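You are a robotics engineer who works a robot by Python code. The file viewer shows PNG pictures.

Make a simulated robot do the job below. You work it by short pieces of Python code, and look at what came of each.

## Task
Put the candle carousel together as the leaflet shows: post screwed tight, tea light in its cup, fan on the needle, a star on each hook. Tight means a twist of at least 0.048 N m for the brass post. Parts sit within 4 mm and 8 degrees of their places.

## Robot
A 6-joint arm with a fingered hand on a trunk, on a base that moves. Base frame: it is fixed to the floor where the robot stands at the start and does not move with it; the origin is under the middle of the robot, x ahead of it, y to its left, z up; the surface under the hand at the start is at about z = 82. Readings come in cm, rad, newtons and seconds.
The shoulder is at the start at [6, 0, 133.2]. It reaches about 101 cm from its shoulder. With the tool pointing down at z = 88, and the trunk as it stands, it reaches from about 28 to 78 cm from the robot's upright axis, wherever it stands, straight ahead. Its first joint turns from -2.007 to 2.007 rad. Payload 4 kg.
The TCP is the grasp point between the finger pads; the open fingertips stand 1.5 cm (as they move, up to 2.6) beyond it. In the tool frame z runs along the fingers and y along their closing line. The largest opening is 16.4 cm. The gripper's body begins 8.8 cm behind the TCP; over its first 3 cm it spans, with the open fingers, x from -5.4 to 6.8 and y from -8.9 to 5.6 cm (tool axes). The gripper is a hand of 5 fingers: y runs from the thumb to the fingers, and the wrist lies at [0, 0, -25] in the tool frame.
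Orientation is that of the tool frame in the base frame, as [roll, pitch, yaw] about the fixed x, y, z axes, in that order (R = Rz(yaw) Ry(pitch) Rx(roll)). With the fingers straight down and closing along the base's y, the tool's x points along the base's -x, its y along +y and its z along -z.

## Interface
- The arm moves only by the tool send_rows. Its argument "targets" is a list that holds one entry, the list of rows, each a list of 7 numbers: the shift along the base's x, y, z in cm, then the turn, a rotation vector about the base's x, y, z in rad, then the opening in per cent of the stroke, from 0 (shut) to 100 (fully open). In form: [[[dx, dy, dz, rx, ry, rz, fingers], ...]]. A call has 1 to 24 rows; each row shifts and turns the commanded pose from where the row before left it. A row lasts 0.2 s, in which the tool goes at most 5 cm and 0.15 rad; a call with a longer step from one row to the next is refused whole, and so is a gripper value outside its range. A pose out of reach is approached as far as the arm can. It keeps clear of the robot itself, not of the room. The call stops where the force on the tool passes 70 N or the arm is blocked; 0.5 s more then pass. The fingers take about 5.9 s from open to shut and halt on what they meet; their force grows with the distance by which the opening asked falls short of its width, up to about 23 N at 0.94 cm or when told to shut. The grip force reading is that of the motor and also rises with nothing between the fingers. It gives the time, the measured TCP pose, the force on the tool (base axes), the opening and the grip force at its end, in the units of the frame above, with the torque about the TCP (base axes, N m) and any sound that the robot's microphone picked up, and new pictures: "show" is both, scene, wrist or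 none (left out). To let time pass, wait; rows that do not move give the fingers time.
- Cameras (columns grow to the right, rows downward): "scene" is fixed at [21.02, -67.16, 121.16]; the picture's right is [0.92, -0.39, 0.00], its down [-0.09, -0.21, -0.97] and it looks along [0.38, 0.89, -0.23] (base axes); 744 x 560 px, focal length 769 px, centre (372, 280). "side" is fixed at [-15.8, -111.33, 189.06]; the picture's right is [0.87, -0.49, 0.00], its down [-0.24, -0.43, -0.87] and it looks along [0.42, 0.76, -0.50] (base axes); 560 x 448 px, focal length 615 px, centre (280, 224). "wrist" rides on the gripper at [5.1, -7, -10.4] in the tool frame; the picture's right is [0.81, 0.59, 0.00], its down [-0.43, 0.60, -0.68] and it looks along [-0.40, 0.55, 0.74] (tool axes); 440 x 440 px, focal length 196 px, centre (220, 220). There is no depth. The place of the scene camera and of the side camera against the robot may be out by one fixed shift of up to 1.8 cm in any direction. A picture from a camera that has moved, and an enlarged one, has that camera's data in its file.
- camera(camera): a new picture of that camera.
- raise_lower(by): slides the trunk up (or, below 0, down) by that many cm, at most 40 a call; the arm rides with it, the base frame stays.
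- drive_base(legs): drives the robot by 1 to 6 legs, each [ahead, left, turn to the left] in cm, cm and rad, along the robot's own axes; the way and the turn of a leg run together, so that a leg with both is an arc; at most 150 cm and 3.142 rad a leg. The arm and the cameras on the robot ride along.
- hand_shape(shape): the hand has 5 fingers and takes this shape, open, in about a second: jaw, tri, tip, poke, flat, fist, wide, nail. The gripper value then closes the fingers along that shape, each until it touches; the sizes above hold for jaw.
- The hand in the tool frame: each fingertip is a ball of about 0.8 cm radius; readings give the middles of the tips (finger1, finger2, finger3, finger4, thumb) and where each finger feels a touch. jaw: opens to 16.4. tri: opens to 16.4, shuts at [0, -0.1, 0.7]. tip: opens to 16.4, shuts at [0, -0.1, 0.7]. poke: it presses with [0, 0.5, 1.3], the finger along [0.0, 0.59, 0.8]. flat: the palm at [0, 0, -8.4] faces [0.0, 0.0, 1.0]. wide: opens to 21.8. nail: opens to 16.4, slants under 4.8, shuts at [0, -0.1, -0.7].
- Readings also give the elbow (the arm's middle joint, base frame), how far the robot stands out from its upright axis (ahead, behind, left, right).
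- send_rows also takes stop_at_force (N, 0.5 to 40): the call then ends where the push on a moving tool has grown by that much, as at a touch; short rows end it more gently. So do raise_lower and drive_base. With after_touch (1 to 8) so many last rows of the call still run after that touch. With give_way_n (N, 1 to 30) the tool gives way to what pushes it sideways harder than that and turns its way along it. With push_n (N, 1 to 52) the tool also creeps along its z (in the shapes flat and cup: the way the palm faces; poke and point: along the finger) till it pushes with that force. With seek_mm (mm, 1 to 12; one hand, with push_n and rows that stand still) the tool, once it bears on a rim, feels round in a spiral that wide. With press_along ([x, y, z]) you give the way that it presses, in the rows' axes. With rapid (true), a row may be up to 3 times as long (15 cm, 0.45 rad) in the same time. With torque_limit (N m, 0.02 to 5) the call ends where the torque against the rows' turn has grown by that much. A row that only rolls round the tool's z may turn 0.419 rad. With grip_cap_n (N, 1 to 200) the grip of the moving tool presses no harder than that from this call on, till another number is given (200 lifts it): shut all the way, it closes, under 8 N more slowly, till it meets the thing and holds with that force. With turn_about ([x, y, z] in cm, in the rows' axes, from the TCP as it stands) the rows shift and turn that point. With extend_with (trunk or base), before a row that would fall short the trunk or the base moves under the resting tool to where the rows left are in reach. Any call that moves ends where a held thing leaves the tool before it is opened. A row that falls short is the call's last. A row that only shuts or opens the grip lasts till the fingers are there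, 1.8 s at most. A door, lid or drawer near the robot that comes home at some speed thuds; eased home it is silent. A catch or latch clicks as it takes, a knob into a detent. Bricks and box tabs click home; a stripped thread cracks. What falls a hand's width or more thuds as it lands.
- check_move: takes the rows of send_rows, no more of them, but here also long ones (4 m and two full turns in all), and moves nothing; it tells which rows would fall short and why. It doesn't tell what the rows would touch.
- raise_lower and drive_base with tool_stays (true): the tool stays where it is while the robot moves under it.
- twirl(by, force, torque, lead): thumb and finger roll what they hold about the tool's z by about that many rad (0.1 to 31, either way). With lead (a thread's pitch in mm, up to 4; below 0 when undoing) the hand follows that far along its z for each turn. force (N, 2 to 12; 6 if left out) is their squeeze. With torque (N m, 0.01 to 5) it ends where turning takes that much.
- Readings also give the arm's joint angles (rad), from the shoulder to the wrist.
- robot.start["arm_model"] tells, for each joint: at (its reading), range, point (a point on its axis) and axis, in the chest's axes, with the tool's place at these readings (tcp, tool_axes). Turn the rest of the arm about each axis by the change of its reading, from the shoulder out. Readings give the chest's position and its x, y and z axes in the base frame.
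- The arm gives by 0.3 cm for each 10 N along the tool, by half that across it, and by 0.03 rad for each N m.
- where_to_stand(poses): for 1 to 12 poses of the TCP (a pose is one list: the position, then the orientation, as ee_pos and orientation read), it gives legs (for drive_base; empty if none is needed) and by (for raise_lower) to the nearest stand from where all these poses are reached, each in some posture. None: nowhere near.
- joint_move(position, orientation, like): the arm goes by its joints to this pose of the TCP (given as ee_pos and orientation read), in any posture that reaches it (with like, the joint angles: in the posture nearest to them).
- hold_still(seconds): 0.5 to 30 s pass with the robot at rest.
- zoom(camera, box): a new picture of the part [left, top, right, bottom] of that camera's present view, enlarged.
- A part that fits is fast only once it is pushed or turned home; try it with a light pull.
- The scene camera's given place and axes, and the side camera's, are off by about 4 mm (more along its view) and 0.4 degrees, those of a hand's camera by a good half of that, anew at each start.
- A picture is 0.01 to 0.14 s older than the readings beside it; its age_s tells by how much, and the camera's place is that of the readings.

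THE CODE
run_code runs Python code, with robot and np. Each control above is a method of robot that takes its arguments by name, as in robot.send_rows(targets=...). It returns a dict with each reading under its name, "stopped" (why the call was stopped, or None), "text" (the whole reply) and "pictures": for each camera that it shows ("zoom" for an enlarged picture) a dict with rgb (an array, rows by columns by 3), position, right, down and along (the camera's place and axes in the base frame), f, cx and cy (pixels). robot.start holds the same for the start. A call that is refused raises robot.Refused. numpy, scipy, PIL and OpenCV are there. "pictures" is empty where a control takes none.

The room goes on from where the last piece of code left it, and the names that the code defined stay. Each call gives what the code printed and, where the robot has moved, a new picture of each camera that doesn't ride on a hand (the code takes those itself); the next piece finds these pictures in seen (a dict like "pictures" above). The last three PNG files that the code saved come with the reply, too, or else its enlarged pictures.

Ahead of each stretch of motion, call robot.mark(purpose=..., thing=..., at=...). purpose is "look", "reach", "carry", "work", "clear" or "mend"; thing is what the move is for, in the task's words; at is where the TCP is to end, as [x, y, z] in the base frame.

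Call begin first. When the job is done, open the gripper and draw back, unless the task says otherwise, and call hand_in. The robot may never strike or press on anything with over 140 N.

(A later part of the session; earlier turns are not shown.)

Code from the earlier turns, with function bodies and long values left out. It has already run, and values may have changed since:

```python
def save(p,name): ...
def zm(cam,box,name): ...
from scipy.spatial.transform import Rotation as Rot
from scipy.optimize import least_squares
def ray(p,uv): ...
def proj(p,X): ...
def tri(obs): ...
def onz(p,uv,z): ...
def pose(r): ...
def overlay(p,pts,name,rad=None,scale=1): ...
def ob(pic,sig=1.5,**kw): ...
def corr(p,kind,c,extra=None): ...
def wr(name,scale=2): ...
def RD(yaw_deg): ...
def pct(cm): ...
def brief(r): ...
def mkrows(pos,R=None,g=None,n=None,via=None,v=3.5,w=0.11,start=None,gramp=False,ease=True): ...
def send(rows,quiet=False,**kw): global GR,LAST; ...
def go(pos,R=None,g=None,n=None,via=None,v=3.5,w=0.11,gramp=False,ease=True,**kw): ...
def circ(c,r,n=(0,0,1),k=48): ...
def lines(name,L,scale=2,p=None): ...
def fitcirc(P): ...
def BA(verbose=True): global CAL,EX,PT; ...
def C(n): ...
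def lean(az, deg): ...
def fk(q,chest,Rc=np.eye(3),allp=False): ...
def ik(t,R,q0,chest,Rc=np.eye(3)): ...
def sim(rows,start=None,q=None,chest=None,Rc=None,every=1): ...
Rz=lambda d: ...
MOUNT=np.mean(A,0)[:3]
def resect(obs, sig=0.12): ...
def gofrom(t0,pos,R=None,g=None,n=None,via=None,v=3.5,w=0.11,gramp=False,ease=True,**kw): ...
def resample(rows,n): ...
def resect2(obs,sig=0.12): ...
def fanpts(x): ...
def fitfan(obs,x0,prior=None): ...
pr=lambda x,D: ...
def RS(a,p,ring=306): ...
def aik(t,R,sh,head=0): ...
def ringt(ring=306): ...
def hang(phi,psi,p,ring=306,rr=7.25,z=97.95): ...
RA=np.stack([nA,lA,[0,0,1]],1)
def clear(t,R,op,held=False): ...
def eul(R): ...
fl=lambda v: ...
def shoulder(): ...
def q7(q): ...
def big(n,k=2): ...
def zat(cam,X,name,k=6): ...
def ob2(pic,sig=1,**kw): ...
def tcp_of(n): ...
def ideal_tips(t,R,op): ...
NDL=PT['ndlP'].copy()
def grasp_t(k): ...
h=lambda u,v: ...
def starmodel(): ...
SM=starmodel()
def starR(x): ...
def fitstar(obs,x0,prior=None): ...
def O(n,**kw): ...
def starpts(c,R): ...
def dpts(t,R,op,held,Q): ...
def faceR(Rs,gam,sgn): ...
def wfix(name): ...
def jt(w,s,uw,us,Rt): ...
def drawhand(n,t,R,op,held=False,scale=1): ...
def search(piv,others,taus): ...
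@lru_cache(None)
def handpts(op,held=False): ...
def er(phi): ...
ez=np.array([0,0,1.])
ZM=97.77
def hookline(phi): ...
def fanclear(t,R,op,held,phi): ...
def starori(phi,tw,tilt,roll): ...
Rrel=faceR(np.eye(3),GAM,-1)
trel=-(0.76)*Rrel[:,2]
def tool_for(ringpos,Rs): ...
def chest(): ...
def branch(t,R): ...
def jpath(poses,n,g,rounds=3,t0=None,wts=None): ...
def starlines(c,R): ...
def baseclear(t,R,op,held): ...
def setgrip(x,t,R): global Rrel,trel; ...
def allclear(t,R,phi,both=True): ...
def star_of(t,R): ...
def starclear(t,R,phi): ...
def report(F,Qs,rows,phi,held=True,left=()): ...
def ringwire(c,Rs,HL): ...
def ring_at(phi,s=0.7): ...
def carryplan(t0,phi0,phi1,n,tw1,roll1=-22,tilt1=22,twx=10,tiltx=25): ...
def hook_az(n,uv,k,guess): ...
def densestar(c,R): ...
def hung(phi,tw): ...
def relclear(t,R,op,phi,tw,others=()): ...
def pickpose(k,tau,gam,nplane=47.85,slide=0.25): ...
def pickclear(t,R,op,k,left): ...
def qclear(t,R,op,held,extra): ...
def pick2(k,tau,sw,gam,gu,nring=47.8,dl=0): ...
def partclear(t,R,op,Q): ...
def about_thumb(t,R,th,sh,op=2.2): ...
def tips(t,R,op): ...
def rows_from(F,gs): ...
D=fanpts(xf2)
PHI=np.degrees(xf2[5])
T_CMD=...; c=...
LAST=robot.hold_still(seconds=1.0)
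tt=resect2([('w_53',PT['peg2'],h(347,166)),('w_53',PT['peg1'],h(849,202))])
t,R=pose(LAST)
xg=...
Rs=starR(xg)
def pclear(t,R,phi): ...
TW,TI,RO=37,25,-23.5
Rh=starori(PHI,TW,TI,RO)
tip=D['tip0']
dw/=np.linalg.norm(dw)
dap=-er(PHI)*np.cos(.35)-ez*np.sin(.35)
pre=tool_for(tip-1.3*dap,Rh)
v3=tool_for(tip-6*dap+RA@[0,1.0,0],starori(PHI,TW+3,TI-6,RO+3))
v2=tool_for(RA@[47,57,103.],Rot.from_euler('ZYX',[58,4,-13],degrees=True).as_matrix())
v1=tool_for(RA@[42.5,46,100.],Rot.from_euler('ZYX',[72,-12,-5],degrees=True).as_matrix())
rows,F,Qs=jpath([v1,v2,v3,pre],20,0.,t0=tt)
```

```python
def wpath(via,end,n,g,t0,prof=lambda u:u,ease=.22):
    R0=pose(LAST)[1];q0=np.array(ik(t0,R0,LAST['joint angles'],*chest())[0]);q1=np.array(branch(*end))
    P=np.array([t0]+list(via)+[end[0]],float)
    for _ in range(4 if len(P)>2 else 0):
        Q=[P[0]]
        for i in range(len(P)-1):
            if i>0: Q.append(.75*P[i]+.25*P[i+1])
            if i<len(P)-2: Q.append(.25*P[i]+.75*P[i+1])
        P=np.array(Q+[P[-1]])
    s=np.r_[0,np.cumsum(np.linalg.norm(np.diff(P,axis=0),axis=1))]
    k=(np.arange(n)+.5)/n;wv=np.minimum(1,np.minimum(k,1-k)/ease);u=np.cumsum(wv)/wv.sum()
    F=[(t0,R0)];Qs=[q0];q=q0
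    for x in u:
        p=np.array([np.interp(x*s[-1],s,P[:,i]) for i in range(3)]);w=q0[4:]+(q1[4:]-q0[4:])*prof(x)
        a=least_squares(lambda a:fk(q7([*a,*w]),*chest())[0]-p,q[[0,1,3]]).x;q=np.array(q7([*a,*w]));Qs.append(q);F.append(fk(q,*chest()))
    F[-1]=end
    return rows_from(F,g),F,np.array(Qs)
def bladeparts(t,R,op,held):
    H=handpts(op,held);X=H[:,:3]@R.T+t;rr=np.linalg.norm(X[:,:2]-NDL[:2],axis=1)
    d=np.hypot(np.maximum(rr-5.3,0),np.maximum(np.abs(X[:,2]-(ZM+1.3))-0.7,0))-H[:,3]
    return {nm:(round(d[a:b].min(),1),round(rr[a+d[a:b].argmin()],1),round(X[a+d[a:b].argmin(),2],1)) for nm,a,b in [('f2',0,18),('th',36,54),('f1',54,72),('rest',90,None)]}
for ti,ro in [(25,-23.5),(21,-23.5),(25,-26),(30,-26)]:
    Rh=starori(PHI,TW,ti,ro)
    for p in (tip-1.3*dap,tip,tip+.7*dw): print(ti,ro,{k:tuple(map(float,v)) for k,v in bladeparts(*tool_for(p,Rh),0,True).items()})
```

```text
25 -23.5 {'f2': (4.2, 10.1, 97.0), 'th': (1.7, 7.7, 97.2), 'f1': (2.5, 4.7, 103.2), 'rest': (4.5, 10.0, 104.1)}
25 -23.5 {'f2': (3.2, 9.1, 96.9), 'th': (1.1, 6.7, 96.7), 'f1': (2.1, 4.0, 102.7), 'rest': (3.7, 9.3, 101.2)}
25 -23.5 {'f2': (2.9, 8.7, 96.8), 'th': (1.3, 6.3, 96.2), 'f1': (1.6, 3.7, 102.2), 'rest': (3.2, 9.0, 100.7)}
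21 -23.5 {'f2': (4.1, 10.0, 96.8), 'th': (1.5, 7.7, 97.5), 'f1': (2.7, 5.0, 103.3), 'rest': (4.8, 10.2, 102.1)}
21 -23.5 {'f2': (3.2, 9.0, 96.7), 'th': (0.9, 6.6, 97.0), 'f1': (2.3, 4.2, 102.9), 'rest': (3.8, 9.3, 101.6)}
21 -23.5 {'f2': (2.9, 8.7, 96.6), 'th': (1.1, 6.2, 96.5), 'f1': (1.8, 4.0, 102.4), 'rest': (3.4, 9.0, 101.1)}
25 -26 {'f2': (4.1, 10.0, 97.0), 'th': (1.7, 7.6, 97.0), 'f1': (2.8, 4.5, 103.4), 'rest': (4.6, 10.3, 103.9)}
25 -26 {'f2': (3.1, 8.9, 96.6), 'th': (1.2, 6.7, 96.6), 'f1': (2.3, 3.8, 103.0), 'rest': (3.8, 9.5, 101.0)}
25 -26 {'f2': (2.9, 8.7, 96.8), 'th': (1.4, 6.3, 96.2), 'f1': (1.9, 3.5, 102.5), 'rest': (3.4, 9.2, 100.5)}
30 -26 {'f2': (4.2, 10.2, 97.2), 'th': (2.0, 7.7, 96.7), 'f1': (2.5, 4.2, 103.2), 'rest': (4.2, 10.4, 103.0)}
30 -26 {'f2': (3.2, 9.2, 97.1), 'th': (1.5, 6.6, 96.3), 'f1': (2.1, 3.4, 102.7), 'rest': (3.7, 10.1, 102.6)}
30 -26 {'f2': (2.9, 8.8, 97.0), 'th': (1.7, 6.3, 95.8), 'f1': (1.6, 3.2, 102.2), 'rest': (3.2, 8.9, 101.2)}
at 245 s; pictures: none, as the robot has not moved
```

```python
Rh=starori(PHI,TW,TI,RO);dap=-er(PHI)*np.cos(.15)-ez*np.sin(.15)
pre=tool_for(tip-1.4*dap,Rh)
rows,F,Qs=wpath([RA@[42.3,46,98.5],RA@[47,55,101],pre[0]-5*dap],pre,19,0.,tt,prof=lambda u:np.sin(min(u/.95,1)*np.pi/2)**1.3)
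report(F,Qs,rows,PHI,True,(0,))
print([float(np.round(pclear(*f,PHI).min(),1)) for f in F])
print(robot.check_move(targets=[rows])['text'])
```

```text
[32.663 52.938 94.43 ] [0.549 0.286 1.418] fan 20.0 rack 3.6 base 7.6 pegs 1.5 star 1.1 0.2 0.006
[32.345 53.172 95.01 ] [0.576 0.257 1.393] fan 20.2 rack 4.4 base 8.0 pegs 1.9 star 1.5 0.7 0.027
[31.826 53.581 95.973] [0.634 0.192 1.337] fan 20.5 rack 5.3 base 8.6 pegs 2.7 star 2.0 1.2 0.055
[31.233 54.369 97.267] [0.733 0.082 1.242] fan 20.7 rack 5.9 base 9.2 pegs 4.0 star 2.9 1.6 0.088
[31.043 55.89  98.443] [ 0.866 -0.066  1.114] fan 20.2 rack 6.2 base 9.6 pegs 4.5 star 4.3 1.9 0.107
[31.266 57.671 99.206] [ 1.009 -0.224  0.978] fan 19.0 rack 6.0 base 9.7 pegs 4.5 star 3.9 2.0 0.106
[31.67  59.502 99.749] [ 1.153 -0.384  0.839] fan 17.6 rack 5.6 base 9.6 pegs 4.5 star 3.9 2.0 0.107
[ 32.279  61.317 100.12 ] [ 1.297 -0.543  0.702] fan 16.0 rack 5.2 base 9.4 pegs 4.8 star 4.4 1.9 0.11
[ 33.22   63.018 100.248] [ 1.434 -0.695  0.571] fan 14.2 rack 4.5 base 9.2 pegs 5.4 star 3.9 1.9 0.114
[ 34.506  64.469 100.071] [ 1.561 -0.836  0.449] fan 12.1 rack 3.7 base 8.7 pegs 6.0 star 3.1 1.9 0.116
[36.039 65.578 99.61 ] [ 1.675 -0.963  0.34 ] fan 10.0 rack 3.0 base 8.1 pegs 6.2 star 2.1 1.9 0.113
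[37.703 66.341 98.934] [ 1.773 -1.072  0.246] fan 8.0 rack 2.4 base 7.4 pegs 6.2 star 1.5 2.0 0.104
[39.411 66.987 98.239] [ 1.853 -1.161  0.169] fan 6.4 rack 2.2 base 6.8 pegs 6.5 star 2.0 2.0 0.086
[41.16  67.583 97.605] [ 1.913 -1.227  0.112] fan 4.6 rack 2.8 base 6.2 pegs 7.2 star 3.6 2.0 0.063
[42.974 68.082 97.085] [ 1.951 -1.269  0.076] fan 3.2 rack 3.8 base 5.7 pegs 8.3 star 4.7 2.0 0.041
[44.548 68.396 96.774] [ 1.965 -1.285  0.062] fan 2.1 rack 4.6 base 4.8 pegs 9.2 star 3.1 1.6 0.024
[45.687 68.585 96.594] [ 1.967 -1.286  0.061] fan 1.4 rack 5.2 base 3.8 pegs 9.8 star 2.0 1.2 0.019
[46.371 68.695 96.489] [ 1.967 -1.286  0.061] fan 1.1 rack 5.6 base 3.2 pegs 10.2 star 1.4 0.7 0.012
[46.599 68.732 96.454] [ 1.967 -1.286  0.061] fan 1.0 rack 5.7 base 3.0 pegs 10.3 star 1.2 0.2 0.004
[3.3, 3.6, 4.4, 5.3, 5.9, 6.2, 6.0, 5.6, 5.2, 4.5, 3.7, 3.0, 2.4, 2.2, 2.8, 3.2, 2.1, 1.4, 1.1, 1.0]
every row is in reach
fingertips at the last pose, as now bent (base frame): [[53.7, 68.1, 103.8], [46.8, 67.9, 96.4], [45.8, 68.1, 95.6], [44.1, 72.9, 87.1], [47.4, 68.8, 95.7]]
at 245 s; pictures: scene, side
```

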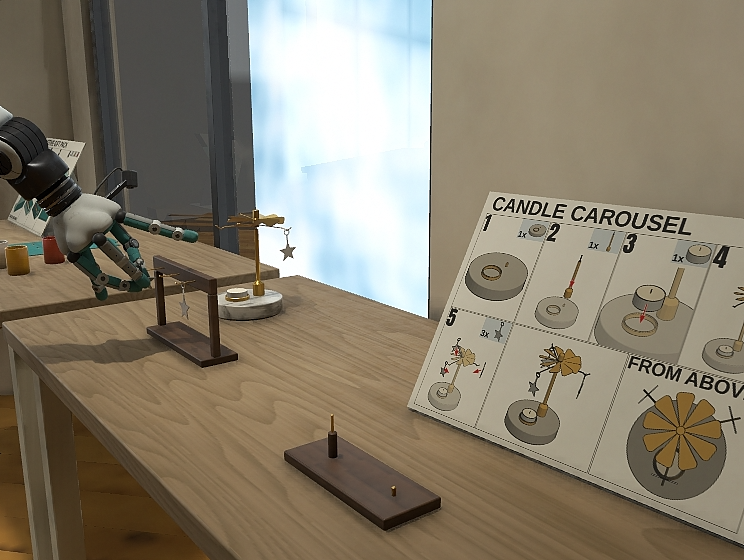

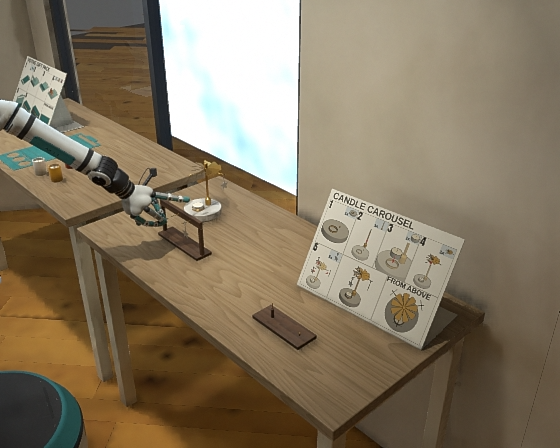

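```python
rows,F,Qs=wpath([RA@[42.3,46,98.5],RA@[47,55,101.3],pre[0]-5*dap+[0,0,.7]],pre,19,0.,tt,prof=lambda u:np.sin(min(u/.95,1)*np.pi/2)**1.3)
print([float(np.round(min(pclear(*f,PHI).min(),starclear(*f,PHI)),1)) for f in F])
robot.mark(purpose='carry',thing='second star',at=fl(pre[0]))
send(rows);T_CMD,R_CMD=pre
c,Rq=star_of(*pre);wfix('w_54');zat('scene',tip+[0,0,-1.],'s_54',10);zat('side',tip+[0,0,-1.],'d_54',12)
```

```text
[1.1, 1.1, 1.5, 2.0, 3.0, 4.3, 4.0, 4.0, 4.5, 4.2, 3.4, 2.5, 2.0, 2.4, 3.2, 3.1, 1.9, 1.3, 1.1, 1.0]
time_s: 248.8
ee_pos: [46.46, 68.86, 96.37]
orientation: [2.571, -1.001, -0.475]
contact_force: [0.0, -1.2, -0.3]
wrist_torque: [-0.01, -0.01, -0.03]
opening: 0.0
grip_force: 5.0
fingertips: [[10.2, -3.33, -0.08], [0.53, 0.16, 0.9], [-0.72, 0.62, 0.65], [-9.83, -3.07, 0.03], [-0.02, -1.07, 0.73]]
touch: [-, -, -, -, [0.08, -0.38, 0.81]]
joint angles: [-0.354, 0.855, 0.0, 1.203, 1.96, -1.283, 0.079]
joints allow a turn about the tool's z of: [2.793, -2.967]
robot x, y, heading: [-31.8, 65.82, 0.001]
chest position: [-31.8, 65.96, 103.22]
at 249 s; pictures: scene, side, w_54.png, s_54.png, d_54.png
```

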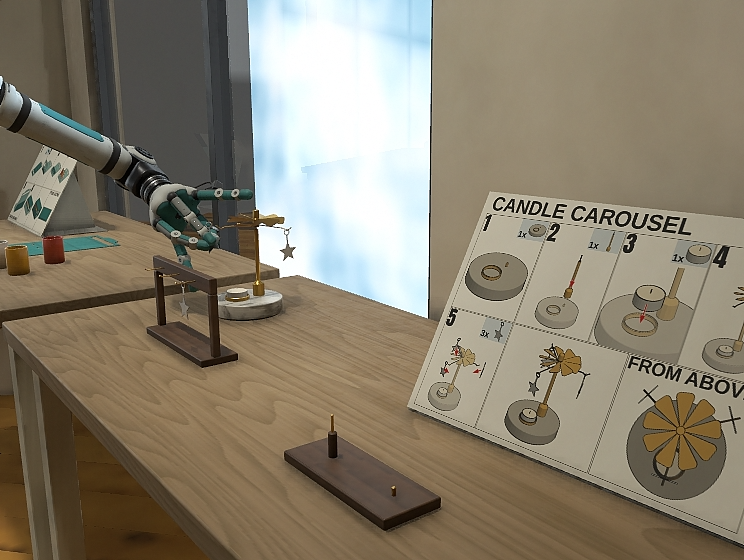

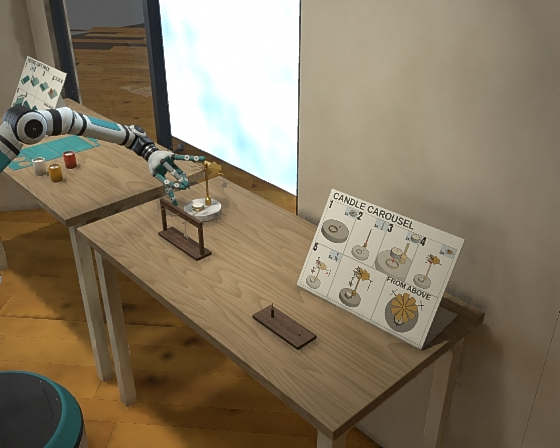

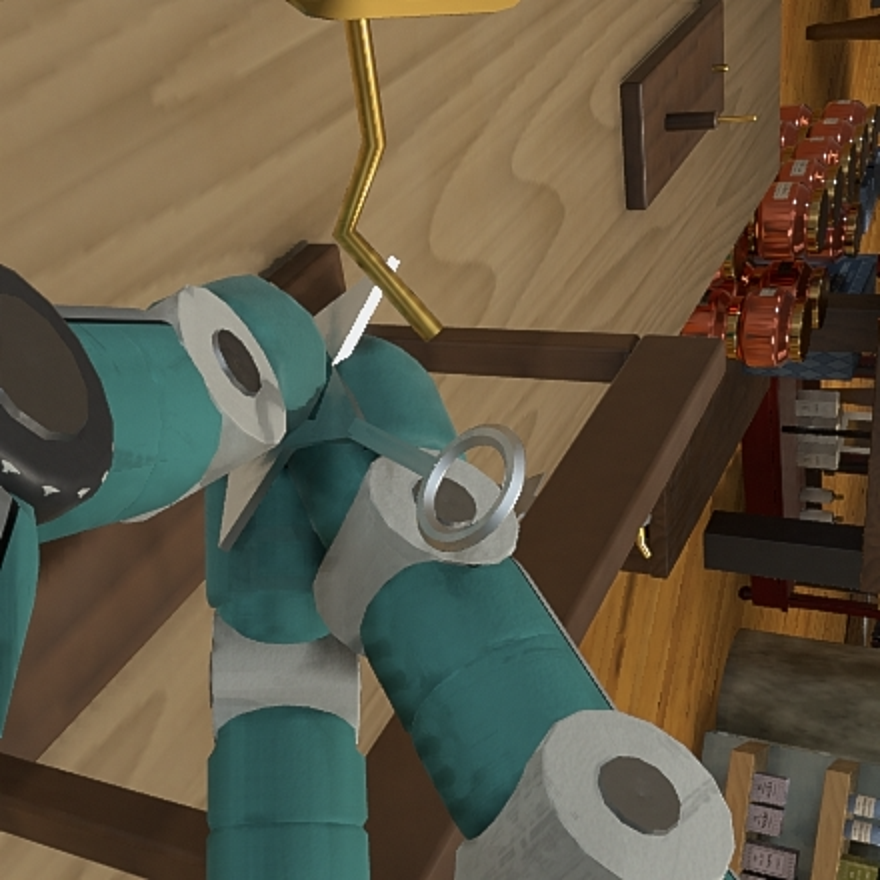

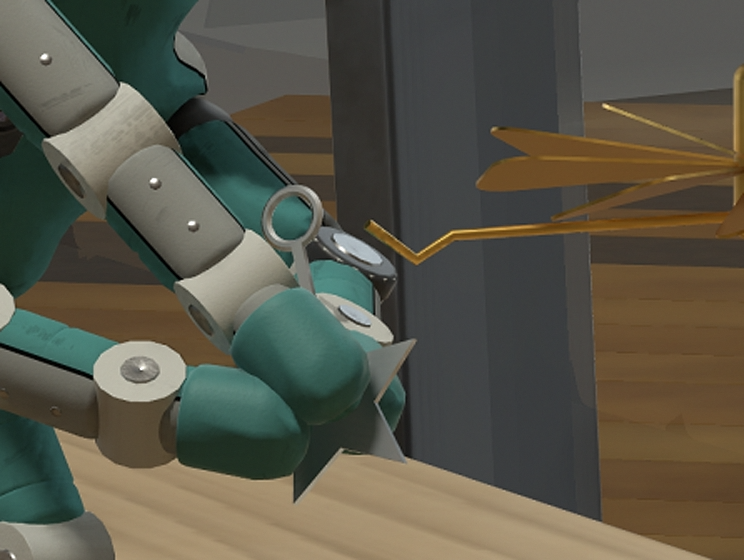

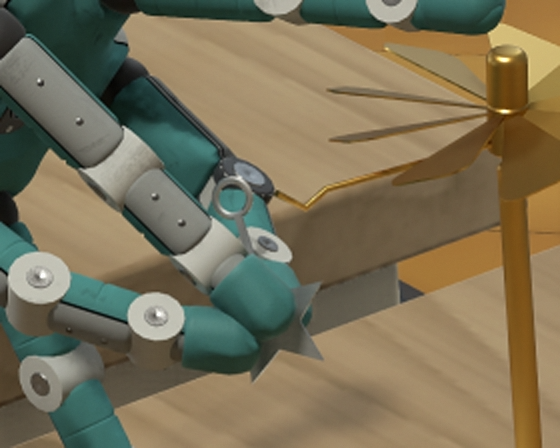

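```python
tt=resect2([('w_54',D['tip0'],h(434,334)),('w_54',D['val0'],h(344,234)),('w_54',D['knee0'],h(375,144))]);t,R=pose(LAST);print(tt,T_CMD)
xg=fitstar(O('w_54',ring=(470,487),Rm=(395,259),Lm=(224,549),nULm=(288,444),nURm=(336,362))+O('s_54',ring=(292,216),R=(414,339),BR=(404,462),BL=(295,502),nB=(342,448),nR=(375,402))+O('d_54',ring=(233,197),Rm=(320,283),BRm=(323,360),BLm=(251,382)),np.r_[c,46,25,-23])
Rs=starR(xg);rc=xg[:3]+Rs@SM['ring'];print('ring',rc,'wanted',tip-1.4*dap)
for k,a,b,d in [('tip0',(434,334),(368,224),(277,194)),('val0',(344,234),(417,261),(306,207)),('knee0',(375,144),(453,235),(327,187)),('ring',(470,487),(292,216),(233,197))]:
    X=tri([(C('w_54'),h(*a)),(C('s_54'),b),(C('d_54'),d)]);print(k,X,D.get(k))
print(Rs.T@R,Rs.T@(tt-xg[:3]))
```

```text
resid [ 0.016 -0.019 -0.055 -0.042  0.026  0.054] shift [ 0.05   0.029 -0.118  0.    -0.     0.   ]
[46.693 68.808 96.33 ] [46.599 68.732 96.454]
star [ 47.26   68.361  95.788  47.288  23.14  -22.982] max resid 0.069
ring [47.11  70.282 98.852] wanted [47.103 70.199 98.831]
tip0 (array([48.445, 70.385, 98.602]), [0.01, 0.03, 0.02]) [48.47  70.419 98.622]
val0 (array([49.312, 70.54 , 97.889]), [0.03, 0.01, 0.03]) [49.322 70.573 97.844]
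knee0 (array([50.021, 70.674, 98.291]), [0.04, 0.01, 0.04]) [49.93  70.661 98.294]
ring (array([47.099, 70.296, 98.851]), [0.02, 0.04, 0.02]) None
[[-0.198 -0.972 -0.126]
 [-0.803  0.235 -0.548]
 [ 0.562 -0.007 -0.827]] [-0.264  0.477  0.719]
at 249 s; pictures: none, as the robot has not moved
```

```python
setgrip(xg,tt,R)
tip=np.array([48.45,70.39,98.605]);val=np.array([49.315,70.545,97.875]);dw=(val-tip)/np.linalg.norm(val-tip)
off=tt-np.array([47.10,70.29,98.85])
end=tip+.7*dw+off
print([np.round(pclear(p+off,R,PHI),1) for p in (tip-.15*dw,tip+.3*dw,tip+.7*dw)])
robot.mark(purpose='carry',thing='second star',at=fl(end))
gofrom(tt,end,R,0.,n=9,via=[tip-.15*dw+off]);T_CMD=end
wfix('w_55');zat('scene',tip+[0,0,-1.],'s_55',10);zat('side',tip+[0,0,-1.],'d_55',12)
```

```text
[array([1.2, 2.5, 0.7, 6.5, 2.1]), array([1.3, 2.1, 1. , 6.7, 1.7]), array([1.4, 1.8, 1.2, 6.9, 1.4])]
time_s: 250.7
ee_pos: [48.22, 69.11, 95.53]
orientation: [2.571, -1.001, -0.475]
contact_force: [-0.8, 0.4, 0.2]
wrist_torque: [0.0, 0.0, 0.01]
opening: 0.0
grip_force: 5.3
fingertips: [[10.2, -3.33, -0.08], [0.53, 0.16, 0.9], [-0.72, 0.62, 0.65], [-9.83, -3.07, 0.03], [-0.02, -1.07, 0.73]]
touch: [-, -, -, -, [0.2, -0.43, 0.78]]
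joint angles: [-0.347, 0.922, 0.0, 1.101, 1.967, -1.292, 0.042]
joints allow a turn about the tool's z of: [2.967, -2.967]
robot x, y, heading: [-31.8, 65.82, 0.001]
chest position: [-31.79, 65.96, 103.22]
at 251 s; pictures: scene, side, w_55.png, s_55.png, d_55.png
```

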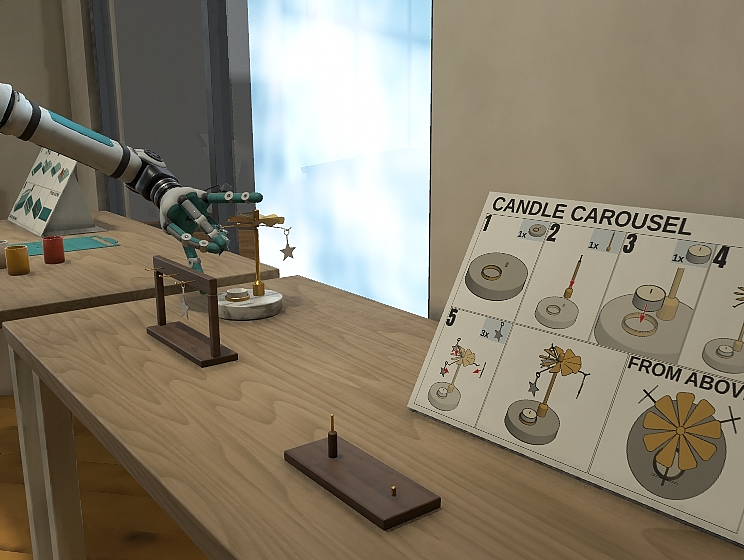

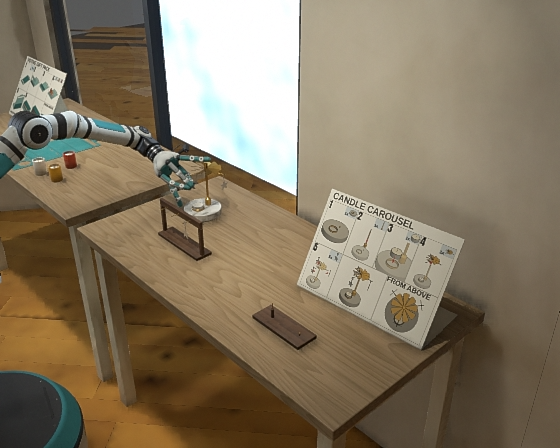

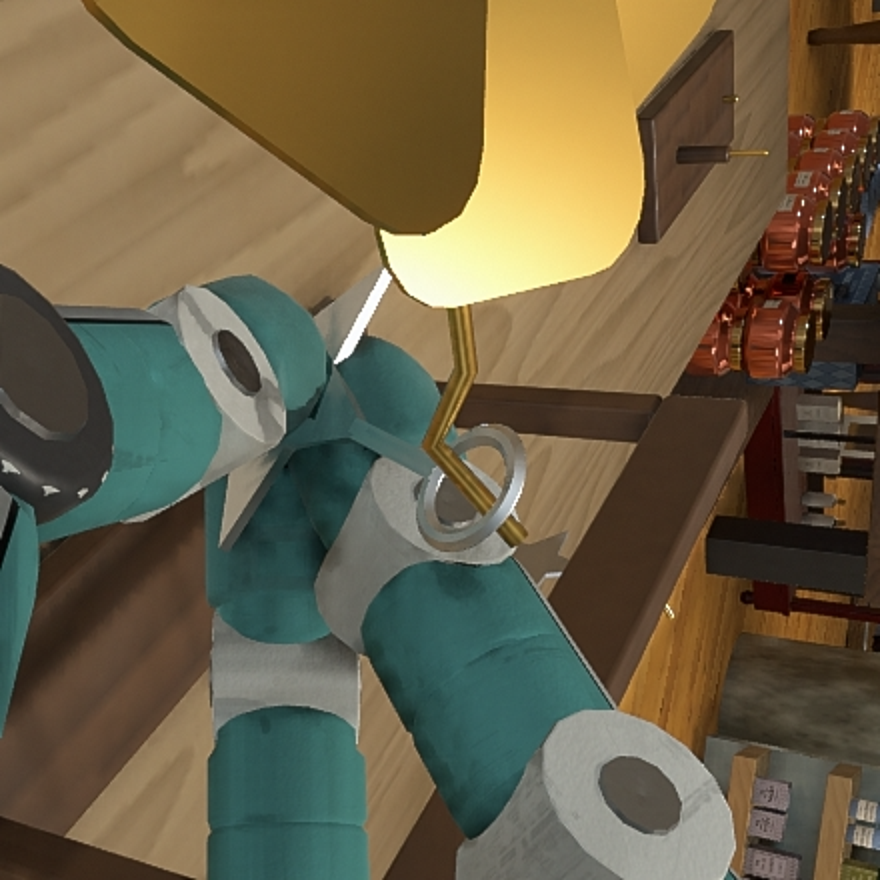

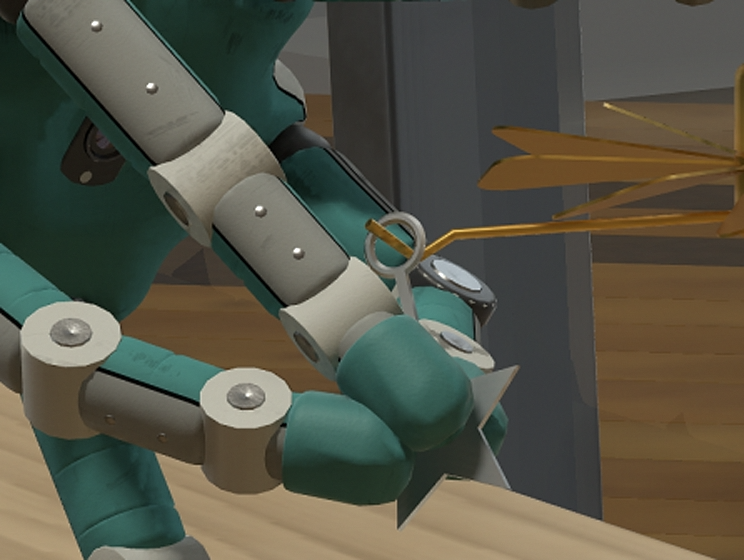

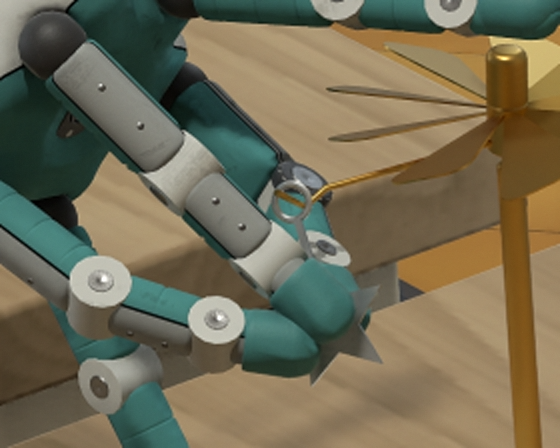

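```python
t0=T_CMD.copy();R=pose(LAST)[1]
c0,Rs0=star_of(t0,R);p0=c0+Rs0@SM['ring'];print(p0,tri([(C('s_55'),(395,243)),(C('d_55'),(292,202)),(C('w_55'),h(470,487))]),ring_at(PHI,.75))
q0=np.array(ik(t0,R,LAST['joint angles'],*chest())[0])
def ringq(q):
    t,Rt=fk(q,*chest());c,Rq=star_of(t,Rt);return c+Rq@SM['ring'],Rq,t,Rt
def lead(x,us,phi0,phi1,dz=.17):
    out=[];q=q0.copy();x=np.reshape(x,(3,3))
    for u in us:
        ph=phi0+(phi1-phi0)*u;p=ring_at(ph,.75)+[0,0,dz]+(p0-ring_at(phi0,.75)-[0,0,dz])*max(0,1-3*u)
        w=q0[4:]+x[0]*u+x[1]*4*u*(1-u)+x[2]*10*u*(1-u)*(1-2*u);a=q[[0,1,3]].copy()
        for it in range(6):
            f0=ringq(q7([*a,*w]))[0]-p
            if np.abs(f0).max()<1e-6: break
            J=np.stack([(ringq(q7([*(a+1e-5*e),*w]))[0]-p-f0)/1e-5 for e in np.eye(3)],1);a-=np.linalg.solve(J,f0)
        q=np.array(q7([*a,*w]));_,Rq,t,Rt=ringq(q);e=Rot.from_matrix(Rq).as_euler('ZYX',degrees=True);e[0]=(e[0]-ph)%360-180
        out.append((ph,e,q,t,Rt))
    return out
PH1=316
us=np.linspace(0,1,9)[1:]
def cost(x):
    return np.concatenate([(e-[np.interp(u,[0,1],[37,26]),25,-22])/[6,3,2.5] for u,(ph,e,q,t,Rt) in zip(us,lead(x,us,PHI,PH1))]+[np.array(x[3:])/.3,np.array(x[:3])/2])
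qe=branch(*tool_for(ring_at(PH1),starori(PH1,26,24,-22)));print(qe)
s=least_squares(cost,np.r_[np.array(qe[4:])-q0[4:],np.zeros(6)],diff_step=None,max_nfev=12);print(s.x,s.cost)
for ph,e,q,t,Rt in lead(s.x,np.linspace(0,1,13),PHI,PH1): print(round(ph),np.round(e),q,np.round(pclear(t,Rt,ph-2),1),round(dpts(t,Rt,0,False,hung(ph+118,0)),1))
```

```text
[48.99  70.477 98.16 ] (array([48.755, 70.152, 98.319]), [0.09, 0.02, 0.1]) [49.036 70.495 97.937]
[ 0.209  1.35   0.     0.32   1.08   1.081 -0.204]
[-0.81   2.264 -0.384 -0.043 -0.047 -0.023 -0.082 -0.024  0.142] 10.617897322020637
189 [ 38.  23. -23.] [-0.344  0.94   0.     1.074  1.968 -1.291  0.03 ] [1.4 1.8 1.2 6.9 1.4] 7.2
200 [ 35.  24. -25.] [-0.319  0.85   0.     1.258  1.835 -1.132  0.082] [1.4 1.8 1.3 5.8 0.7] 7.3
210 [ 34.  25. -24.] [-0.278  0.773  0.     1.39   1.733 -0.962  0.085] [1.4 1.8 1.3 5.2 0.6] 7.1
221 [ 33.  25. -22.] [-0.225  0.712  0.     1.476  1.656 -0.782  0.05 ] [1.3 1.8 1.2 4.5 0.9] 6.7
231 [ 32.  24. -19.] [-0.165  0.671  0.     1.523  1.599 -0.595 -0.013] [1.  1.9 1.2 4.  1.2] 6.3
242 [ 32.  23. -17.] [-0.101  0.651  0.     1.536  1.555 -0.403 -0.095] [0.8 1.9 1.2 3.9 1.5] 6.1
253 [ 31.  23. -16.] [-0.036  0.654  0.     1.518  1.52  -0.206 -0.184] [0.7 2.  1.2 4.2 1.8] 6.0
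263 [ 30.  22. -16.] [ 0.027  0.68   0.     1.471  1.487 -0.006 -0.273] [0.7 2.1 1.2 4.9 1.9] 6.1
274 [ 29.  22. -17.] [ 0.083  0.731  0.     1.394  1.45   0.194 -0.351] [0.7 2.2 1.2 5.8 1.9] 6.3
284 [ 28.  22. -19.] [ 0.132  0.805  0.     1.281  1.405  0.394 -0.407] [0.7 2.2 1.2 7.  2. ] 6.5
295 [ 26.  23. -21.] [ 0.17   0.906  0.     1.123  1.345  0.591 -0.433] [0.8 2.2 1.2 7.2 2.1] 6.7
305 [ 25.  24. -22.] [ 0.194  1.037  0.     0.901  1.264  0.785 -0.418] [0.9 2.2 1.2 7.  2.6] 6.8
316 [ 24.  27. -22.] [ 0.204  1.22   0.     0.567  1.158  0.973 -0.353] [1.  2.  1.1 7.9 2.7] 6.5
at 251 s; pictures: none, as the robot has not moved
```

```python
PH1=314
def cost(x):
    o=lead(x,us,PHI,PH1)
    return np.concatenate([(e-[np.interp(u,[0,.6,1],[37,34,26]),25,-22])/[6,4,3] for u,(ph,e,q,t,Rt) in zip(us,o)]+[[max(0,1.25-fanclear(t,Rt,0,True,ph)[0])/.12,max(0,.9-baseclear(t,Rt,0,False))/.2,max(0,.65-q[3])/.05] for ph,e,q,t,Rt in o]+[np.array(x[3:])/.3,np.array(x[:3])/2])
s=least_squares(cost,s.x,max_nfev=12);print(s.x,s.cost);xl=s.x
n=24;k=(np.arange(n)+.5)/n;wv=np.minimum(1,np.minimum(k,1-k)/0.3);uu=np.cumsum(wv)/wv.sum()
o=lead(xl,uu,PHI,PH1);F=[(t0,R)]+[(t,Rt) for ph,e,q,t,Rt in o];rows=rows_from(F,0.)
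for (ph,e,q,t,Rt),w in zip(o,rows): print(round(ph),np.round(e),q[3:],np.round(pclear(t,Rt,ph-2),1),round(np.linalg.norm(w[3:6]),3))
print(robot.check_move(targets=[rows])['text'])
```

```text
[-0.734  2.237 -0.478 -0.235  0.151  0.143  0.008 -0.051  0.073] 24.053859840472086
190 [ 38.  23. -23.] [ 1.086  1.961 -1.281  0.034] [1.4 1.8 1.2 6.9 1.4] 0.008
191 [ 38.  23. -23.] [ 1.121  1.942 -1.252  0.043] [1.4 1.8 1.3 6.6 1.2] 0.026
194 [ 38.  23. -24.] [ 1.176  1.91  -1.203  0.058] [1.4 1.8 1.3 6.3 1.1] 0.043
197 [ 37.  23. -24.] [ 1.247  1.866 -1.133  0.074] [1.4 1.8 1.3 5.9 0.9] 0.061
202 [ 37.  23. -24.] [ 1.328  1.811 -1.041  0.088] [1.4 1.8 1.3 5.6 0.8] 0.079
208 [ 37.  22. -23.] [ 1.41   1.747 -0.926  0.097] [1.4 1.8 1.3 5.2 0.8] 0.098
214 [ 38.  22. -22.] [ 1.485  1.676 -0.789  0.097] [1.3 1.8 1.3 4.6 0.8] 0.117
222 [ 38.  21. -21.] [ 1.541  1.602 -0.634  0.084] [1.2 1.9 1.3 4.  1. ] 0.129
229 [ 38.  20. -20.] [ 1.572  1.533 -0.479  0.059] [1.2 1.9 1.3 3.6 1.2] 0.129
237 [ 38.  19. -18.] [ 1.578  1.471 -0.324  0.025] [1.1 1.9 1.3 3.5 1.4] 0.128
244 [ 38.  19. -18.] [ 1.563  1.415 -0.171 -0.017] [1.  2.  1.3 3.6 1.6] 0.128
252 [ 39.  18. -17.] [ 1.527  1.366 -0.021 -0.065] [1.  2.  1.3 4.  1.8] 0.127
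259 [ 38.  18. -17.] [ 1.472  1.323  0.125 -0.117] [0.9 2.  1.3 4.6 2. ] 0.127
266 [ 38.  18. -17.] [ 1.401  1.287  0.265 -0.171] [0.9 2.  1.3 5.2 2.1] 0.125
274 [ 38.  19. -17.] [ 1.314  1.258  0.398 -0.226] [0.9 2.  1.3 6.1 2.2] 0.123
281 [ 37.  20. -18.] [ 1.214  1.237  0.524 -0.279] [1.  2.  1.3 7.  2.4] 0.119
289 [ 35.  21. -19.] [ 1.102  1.223  0.639 -0.329] [1.  1.9 1.3 7.8 2.5] 0.114
295 [ 34.  23. -20.] [ 0.992  1.217  0.735 -0.369] [1.1 1.9 1.2 7.8 2.8] 0.098
301 [ 31.  24. -21.] [ 0.892  1.217  0.808 -0.399] [1.1 1.9 1.2 7.5 2.9] 0.078
306 [ 29.  26. -22.] [ 0.806  1.22   0.863 -0.42 ] [1.2 1.9 1.2 7.3 2.8] 0.06
309 [ 28.  27. -23.] [ 0.737  1.225  0.901 -0.434] [1.2 1.8 1.2 7.1 2.7] 0.044
312 [ 26.  28. -23.] [ 0.686  1.229  0.927 -0.442] [1.2 1.8 1.2 7.  2.6] 0.03
313 [ 25.  28. -24.] [ 0.654  1.233  0.941 -0.446] [1.2 1.8 1.1 6.9 2.6] 0.018
314 [ 25.  28. -24.] [ 0.644  1.234  0.946 -0.448] [1.2 1.8 1.1 6.9 2.6] 0.006
every row is in reach
fingertips at the last pose, as now bent (base frame): [[59.6, 74.0, 103.0], [63.1, 67.4, 95.8], [63.3, 66.4, 95.1], [60.3, 62.9, 86.4], [62.1, 67.6, 95.0]]
at 251 s; pictures: scene, side
```

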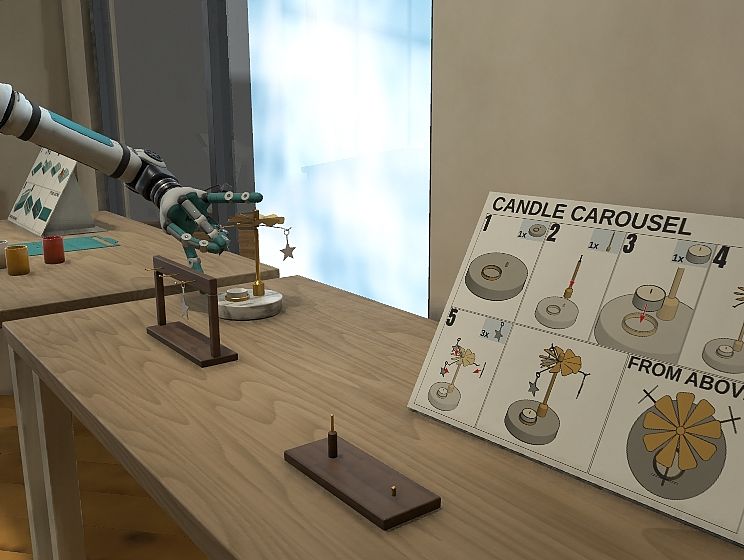

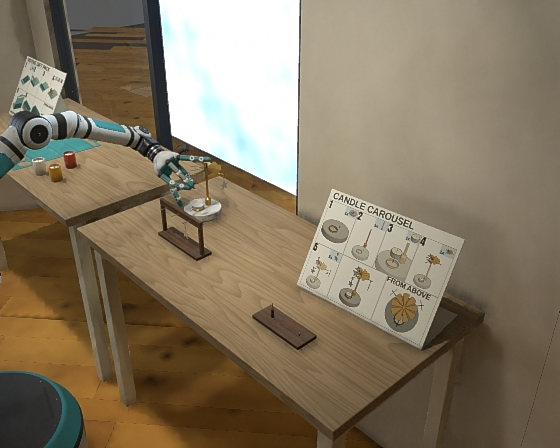

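```python
robot.mark(purpose='carry',thing='second star on its hook',at=fl(F[-1][0]))
send(rows,stop_at_force=10);T_CMD,R_CMD=F[-1]
wfix('w_56');zat('scene',NDL+[0,0,-1.5],'s_56',5.5);zat('side',NDL+[0,0,-1.5],'d_56',8)
```

```text
time_s: 258.5
ee_pos: [62.41, 66.57, 95.79]
orientation: [2.419, -0.981, 1.6]
contact_force: [-0.2, -0.4, -0.2]
wrist_torque: [-0.03, 0.03, 0.01]
opening: 0.0
grip_force: 4.9
fingertips: [[10.2, -3.33, -0.08], [0.53, 0.16, 0.9], [-0.72, 0.62, 0.65], [-9.78, -3.18, 0.08], [-0.02, -1.07, 0.73]]
touch: [-, -, -, -, [0.14, -0.44, 0.81]]
joint angles: [0.208, 1.148, 0.0, 0.709, 1.244, 0.935, -0.468]
joints allow a turn about the tool's z of: [3.491, -2.443]
robot x, y, heading: [-31.8, 65.82, 0.001]
chest position: [-31.77, 65.85, 103.12]
at 258 s; pictures: scene, side, w_56.png, s_56.png, d_56.png
```

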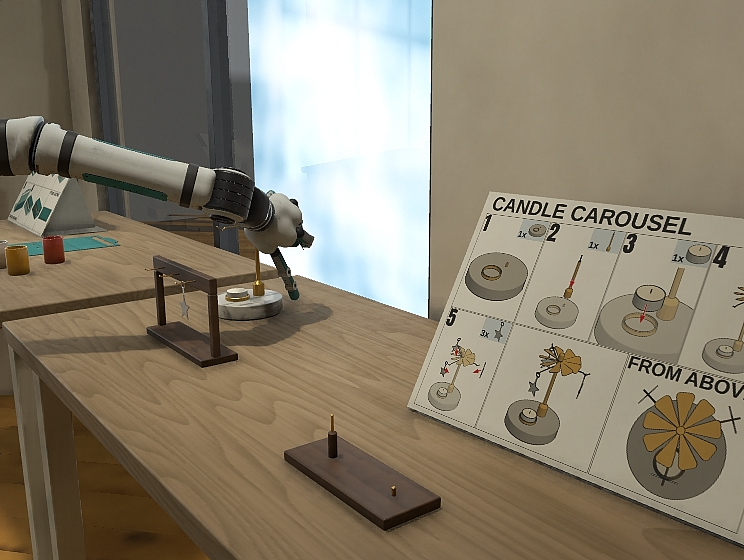

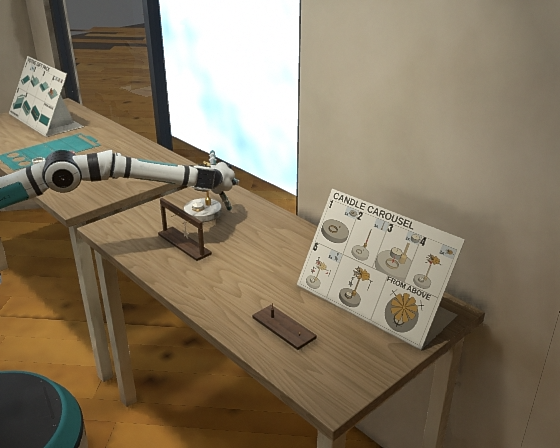

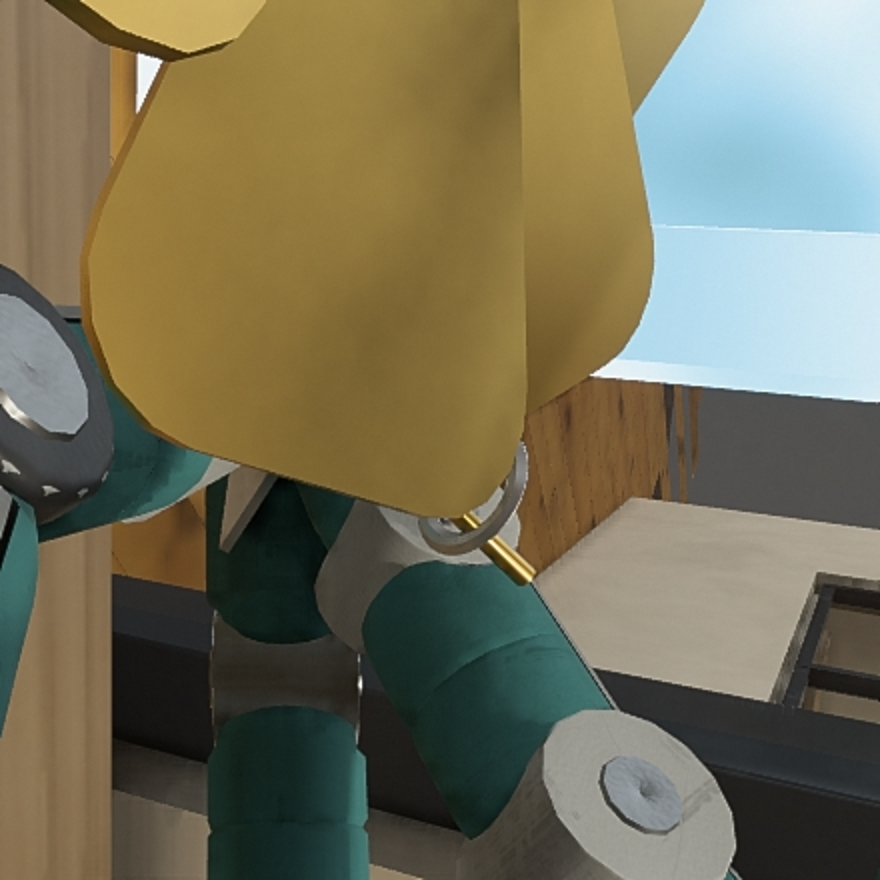

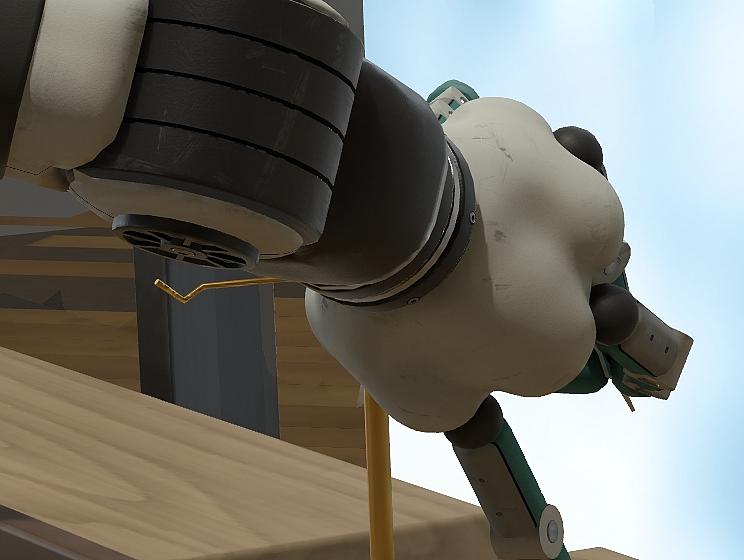

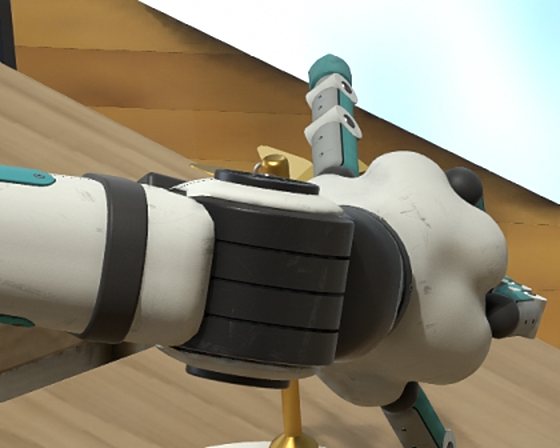

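```python
print(hook_az('s_56',(156,282),'tip',190),hook_az('s_56',(185,301),'val',190))
wr('w_56f')
t,R=pose(LAST);print(t,T_CMD)
c0,Rs0=star_of(T_CMD,R);p0=c0+Rs0@SM['ring'];print('ring',p0,np.linalg.norm(p0[:2]-NDL[:2]),np.degrees(np.arctan2(*(p0-NDL)[1::-1]))%360)
# hook tip seen from the hand, with the hand at its commanded place
P=dict(C('w_56'));P['position']=T_CMD+R@MOUNT
print('ring px',proj(P,p0)*2)
for ph in (309,311,313,315): print(ph,[np.round(proj(P,hookline(ph)[0]+[0,0,dz])*2) for dz in (0,.17,.3)])
```

```text
[191.19   98.454] [192.743  97.766]
[62.41 66.57 95.79] [62.75  66.616 95.729]
ring [61.024 66.517 98.12 ] 7.122581996083843 314.15884511653115
ring px [452.426 489.965]
309 [array([466., 592.]), array([485., 596.]), array([500., 598.])]
311 [array([476., 573.]), array([495., 576.]), array([509., 578.])]
313 [array([486., 553.]), array([504., 556.]), array([518., 558.])]
315 [array([495., 533.]), array([513., 536.]), array([527., 538.])]
at 258 s; pictures: w_56f.png
```

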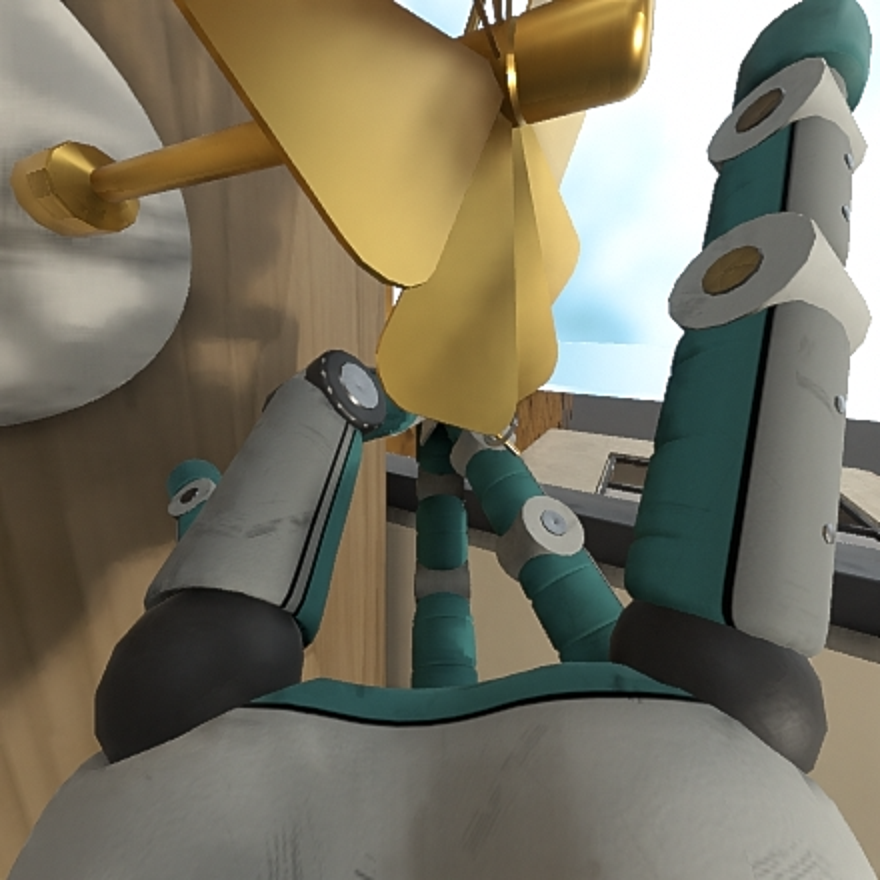

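```python
PH=311.3;tw=27
t1=T_CMD-.1*er(PH)-.36*ez
H1=hung(PH+120,0)
for op in (1,2,3,3.8,4.5): print(op,np.round(relclear(t1,R,op,PH,tw,[H1]),2),np.round(partclear(t1,R,op,hung(PH,tw)),2))
res=[]
for op in (3.,3.4,3.8,4.2):
  for da in range(-6,40,4):
    for el in (-.1,0,.1,.2,.3,.4):
        d=er(PH-90+da)*np.cos(el)+ez*np.sin(el)
        cs=np.array([relclear(t1+s*d,R,op,PH,tw,[H1]) for s in (1.,2,3,4,5)])
        res.append((cs.min(),op,da,el,np.round(cs.min(0),2),np.round(cs[:,0],1)))
res.sort(key=lambda a:-a[0])
for r in res[:10]: print(r)
```

```text
1 [-0.5   1.46  1.67  1.36  6.72  2.27] [ 2.09  2.34 -0.48]
2 [-0.64  1.46  1.67  1.62  6.72  2.27] [ 2.37  2.73 -0.62]
3 [-0.77  1.46  1.67  1.91  6.72  2.27] [ 2.68  3.15 -0.75]
3.8 [-0.54  1.46  1.67  2.15  6.72  2.27] [ 2.93  3.5  -0.52]
4.5 [-0.21  1.46  1.67  2.38  6.72  2.27] [ 3.16  3.81 -0.19]
(np.float64(0.09206803996059684), 4.2, -6, 0, array([0.09, 1.65, 1.45, 0.74, 5.43, 2.27]), array([0.1, 0.6, 1.2, 1. , 1.1]))
(np.float64(0.08511129783387392), 4.2, -6, -0.1, array([0.09, 1.56, 1.23, 0.84, 4.93, 1.77]), array([0.1, 0.7, 1.2, 1. , 1.2]))
(np.float64(0.0784204612416248), 4.2, -6, 0.1, array([0.08, 1.75, 1.59, 0.6 , 5.93, 2.37]), array([0.1, 0.6, 1.2, 1.1, 1.2]))
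(np.float64(0.06092987244531775), 4.2, -6, 0.2, array([0.06, 1.7 , 1.68, 0.47, 6.32, 2.47]), array([0.1, 0.6, 1.1, 1.1, 1.4]))
(np.float64(0.04712366362599027), 4.2, -6, 0.3, array([0.05, 1.6 , 1.76, 0.44, 6.58, 2.56]), array([0. , 0.6, 1.1, 1.3, 1.5]))
(np.float64(0.041997513744867015), 4.2, -2, 0, array([0.04, 1.67, 1.48, 0.95, 5.44, 2.27]), array([0. , 0.5, 1. , 1.3, 1.5]))
(np.float64(0.037296728898462334), 4.2, -6, 0.4, array([0.04, 1.36, 1.85, 0.51, 6.71, 2.66]), array([0. , 0.5, 1. , 1.5, 1.7]))
(np.float64(0.034945417632470804), 4.2, -2, -0.1, array([0.03, 1.57, 1.26, 1.03, 4.95, 1.77]), array([0. , 0.5, 1. , 1.3, 1.5]))
(np.float64(0.024094862693928992), 4.2, -2, 0.1, array([0.02, 1.76, 1.61, 0.85, 5.94, 2.37]), array([0. , 0.5, 1. , 1.3, 1.5]))
(np.float64(0.006464610159012979), 4.2, -2, 0.2, array([0.01, 1.72, 1.71, 0.73, 6.34, 2.47]), array([0. , 0.5, 1. , 1.4, 1.7]))
at 258 s; pictures: none, as the robot has not moved
```

```python
d=er(PH-90)*np.cos(.1)+ez*np.sin(.1);t2=t1+4.6*d
robot.mark(purpose='carry',thing='second star',at=fl(t1))
send(rows_from([(T_CMD,R),((T_CMD+t1)/2,R),(t1,R)],0.),quiet=True)
robot.mark(purpose='clear',thing='second star',at=fl(t2))
rows=[[0,0,0,0,0,0,pct(o)] for o in (1.3,2.2,3.2)]+[[*fl(d*a),0,0,0,pct(4.2)] for a in (.1,.25,.4,.55,.7,.8,.8,.6,.3,.1)]
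send(rows);T_CMD=t2
wfix('w_57');wr('w_57f');zat('scene',NDL+[0,0,-1.5],'s_57',5.5)
```

```text
time_s: 264.1
ee_pos: [58.94, 63.56, 95.94]
orientation: [2.417, -0.982, 1.601]
contact_force: [-0.5, -0.6, 0.4]
wrist_torque: [0.0, 0.0, -0.02]
opening: 4.16
grip_force: 0.1
fingertips: [[11.34, -3.74, -1.11], [1.68, 2.37, 0.69], [-1.71, 2.3, 0.74], [-11.13, -3.61, -0.94], [0.0, -2.86, 0.64]]
joint angles: [0.258, 1.021, 0.0, 0.939, 1.311, 0.951, -0.607]
joints allow a turn about the tool's z of: [3.491, -2.269]
robot x, y, heading: [-31.8, 65.82, 0.001]
chest position: [-31.8, 65.84, 103.12]
at 264 s; pictures: scene, side, w_57.png, w_57f.png, s_57.png
```

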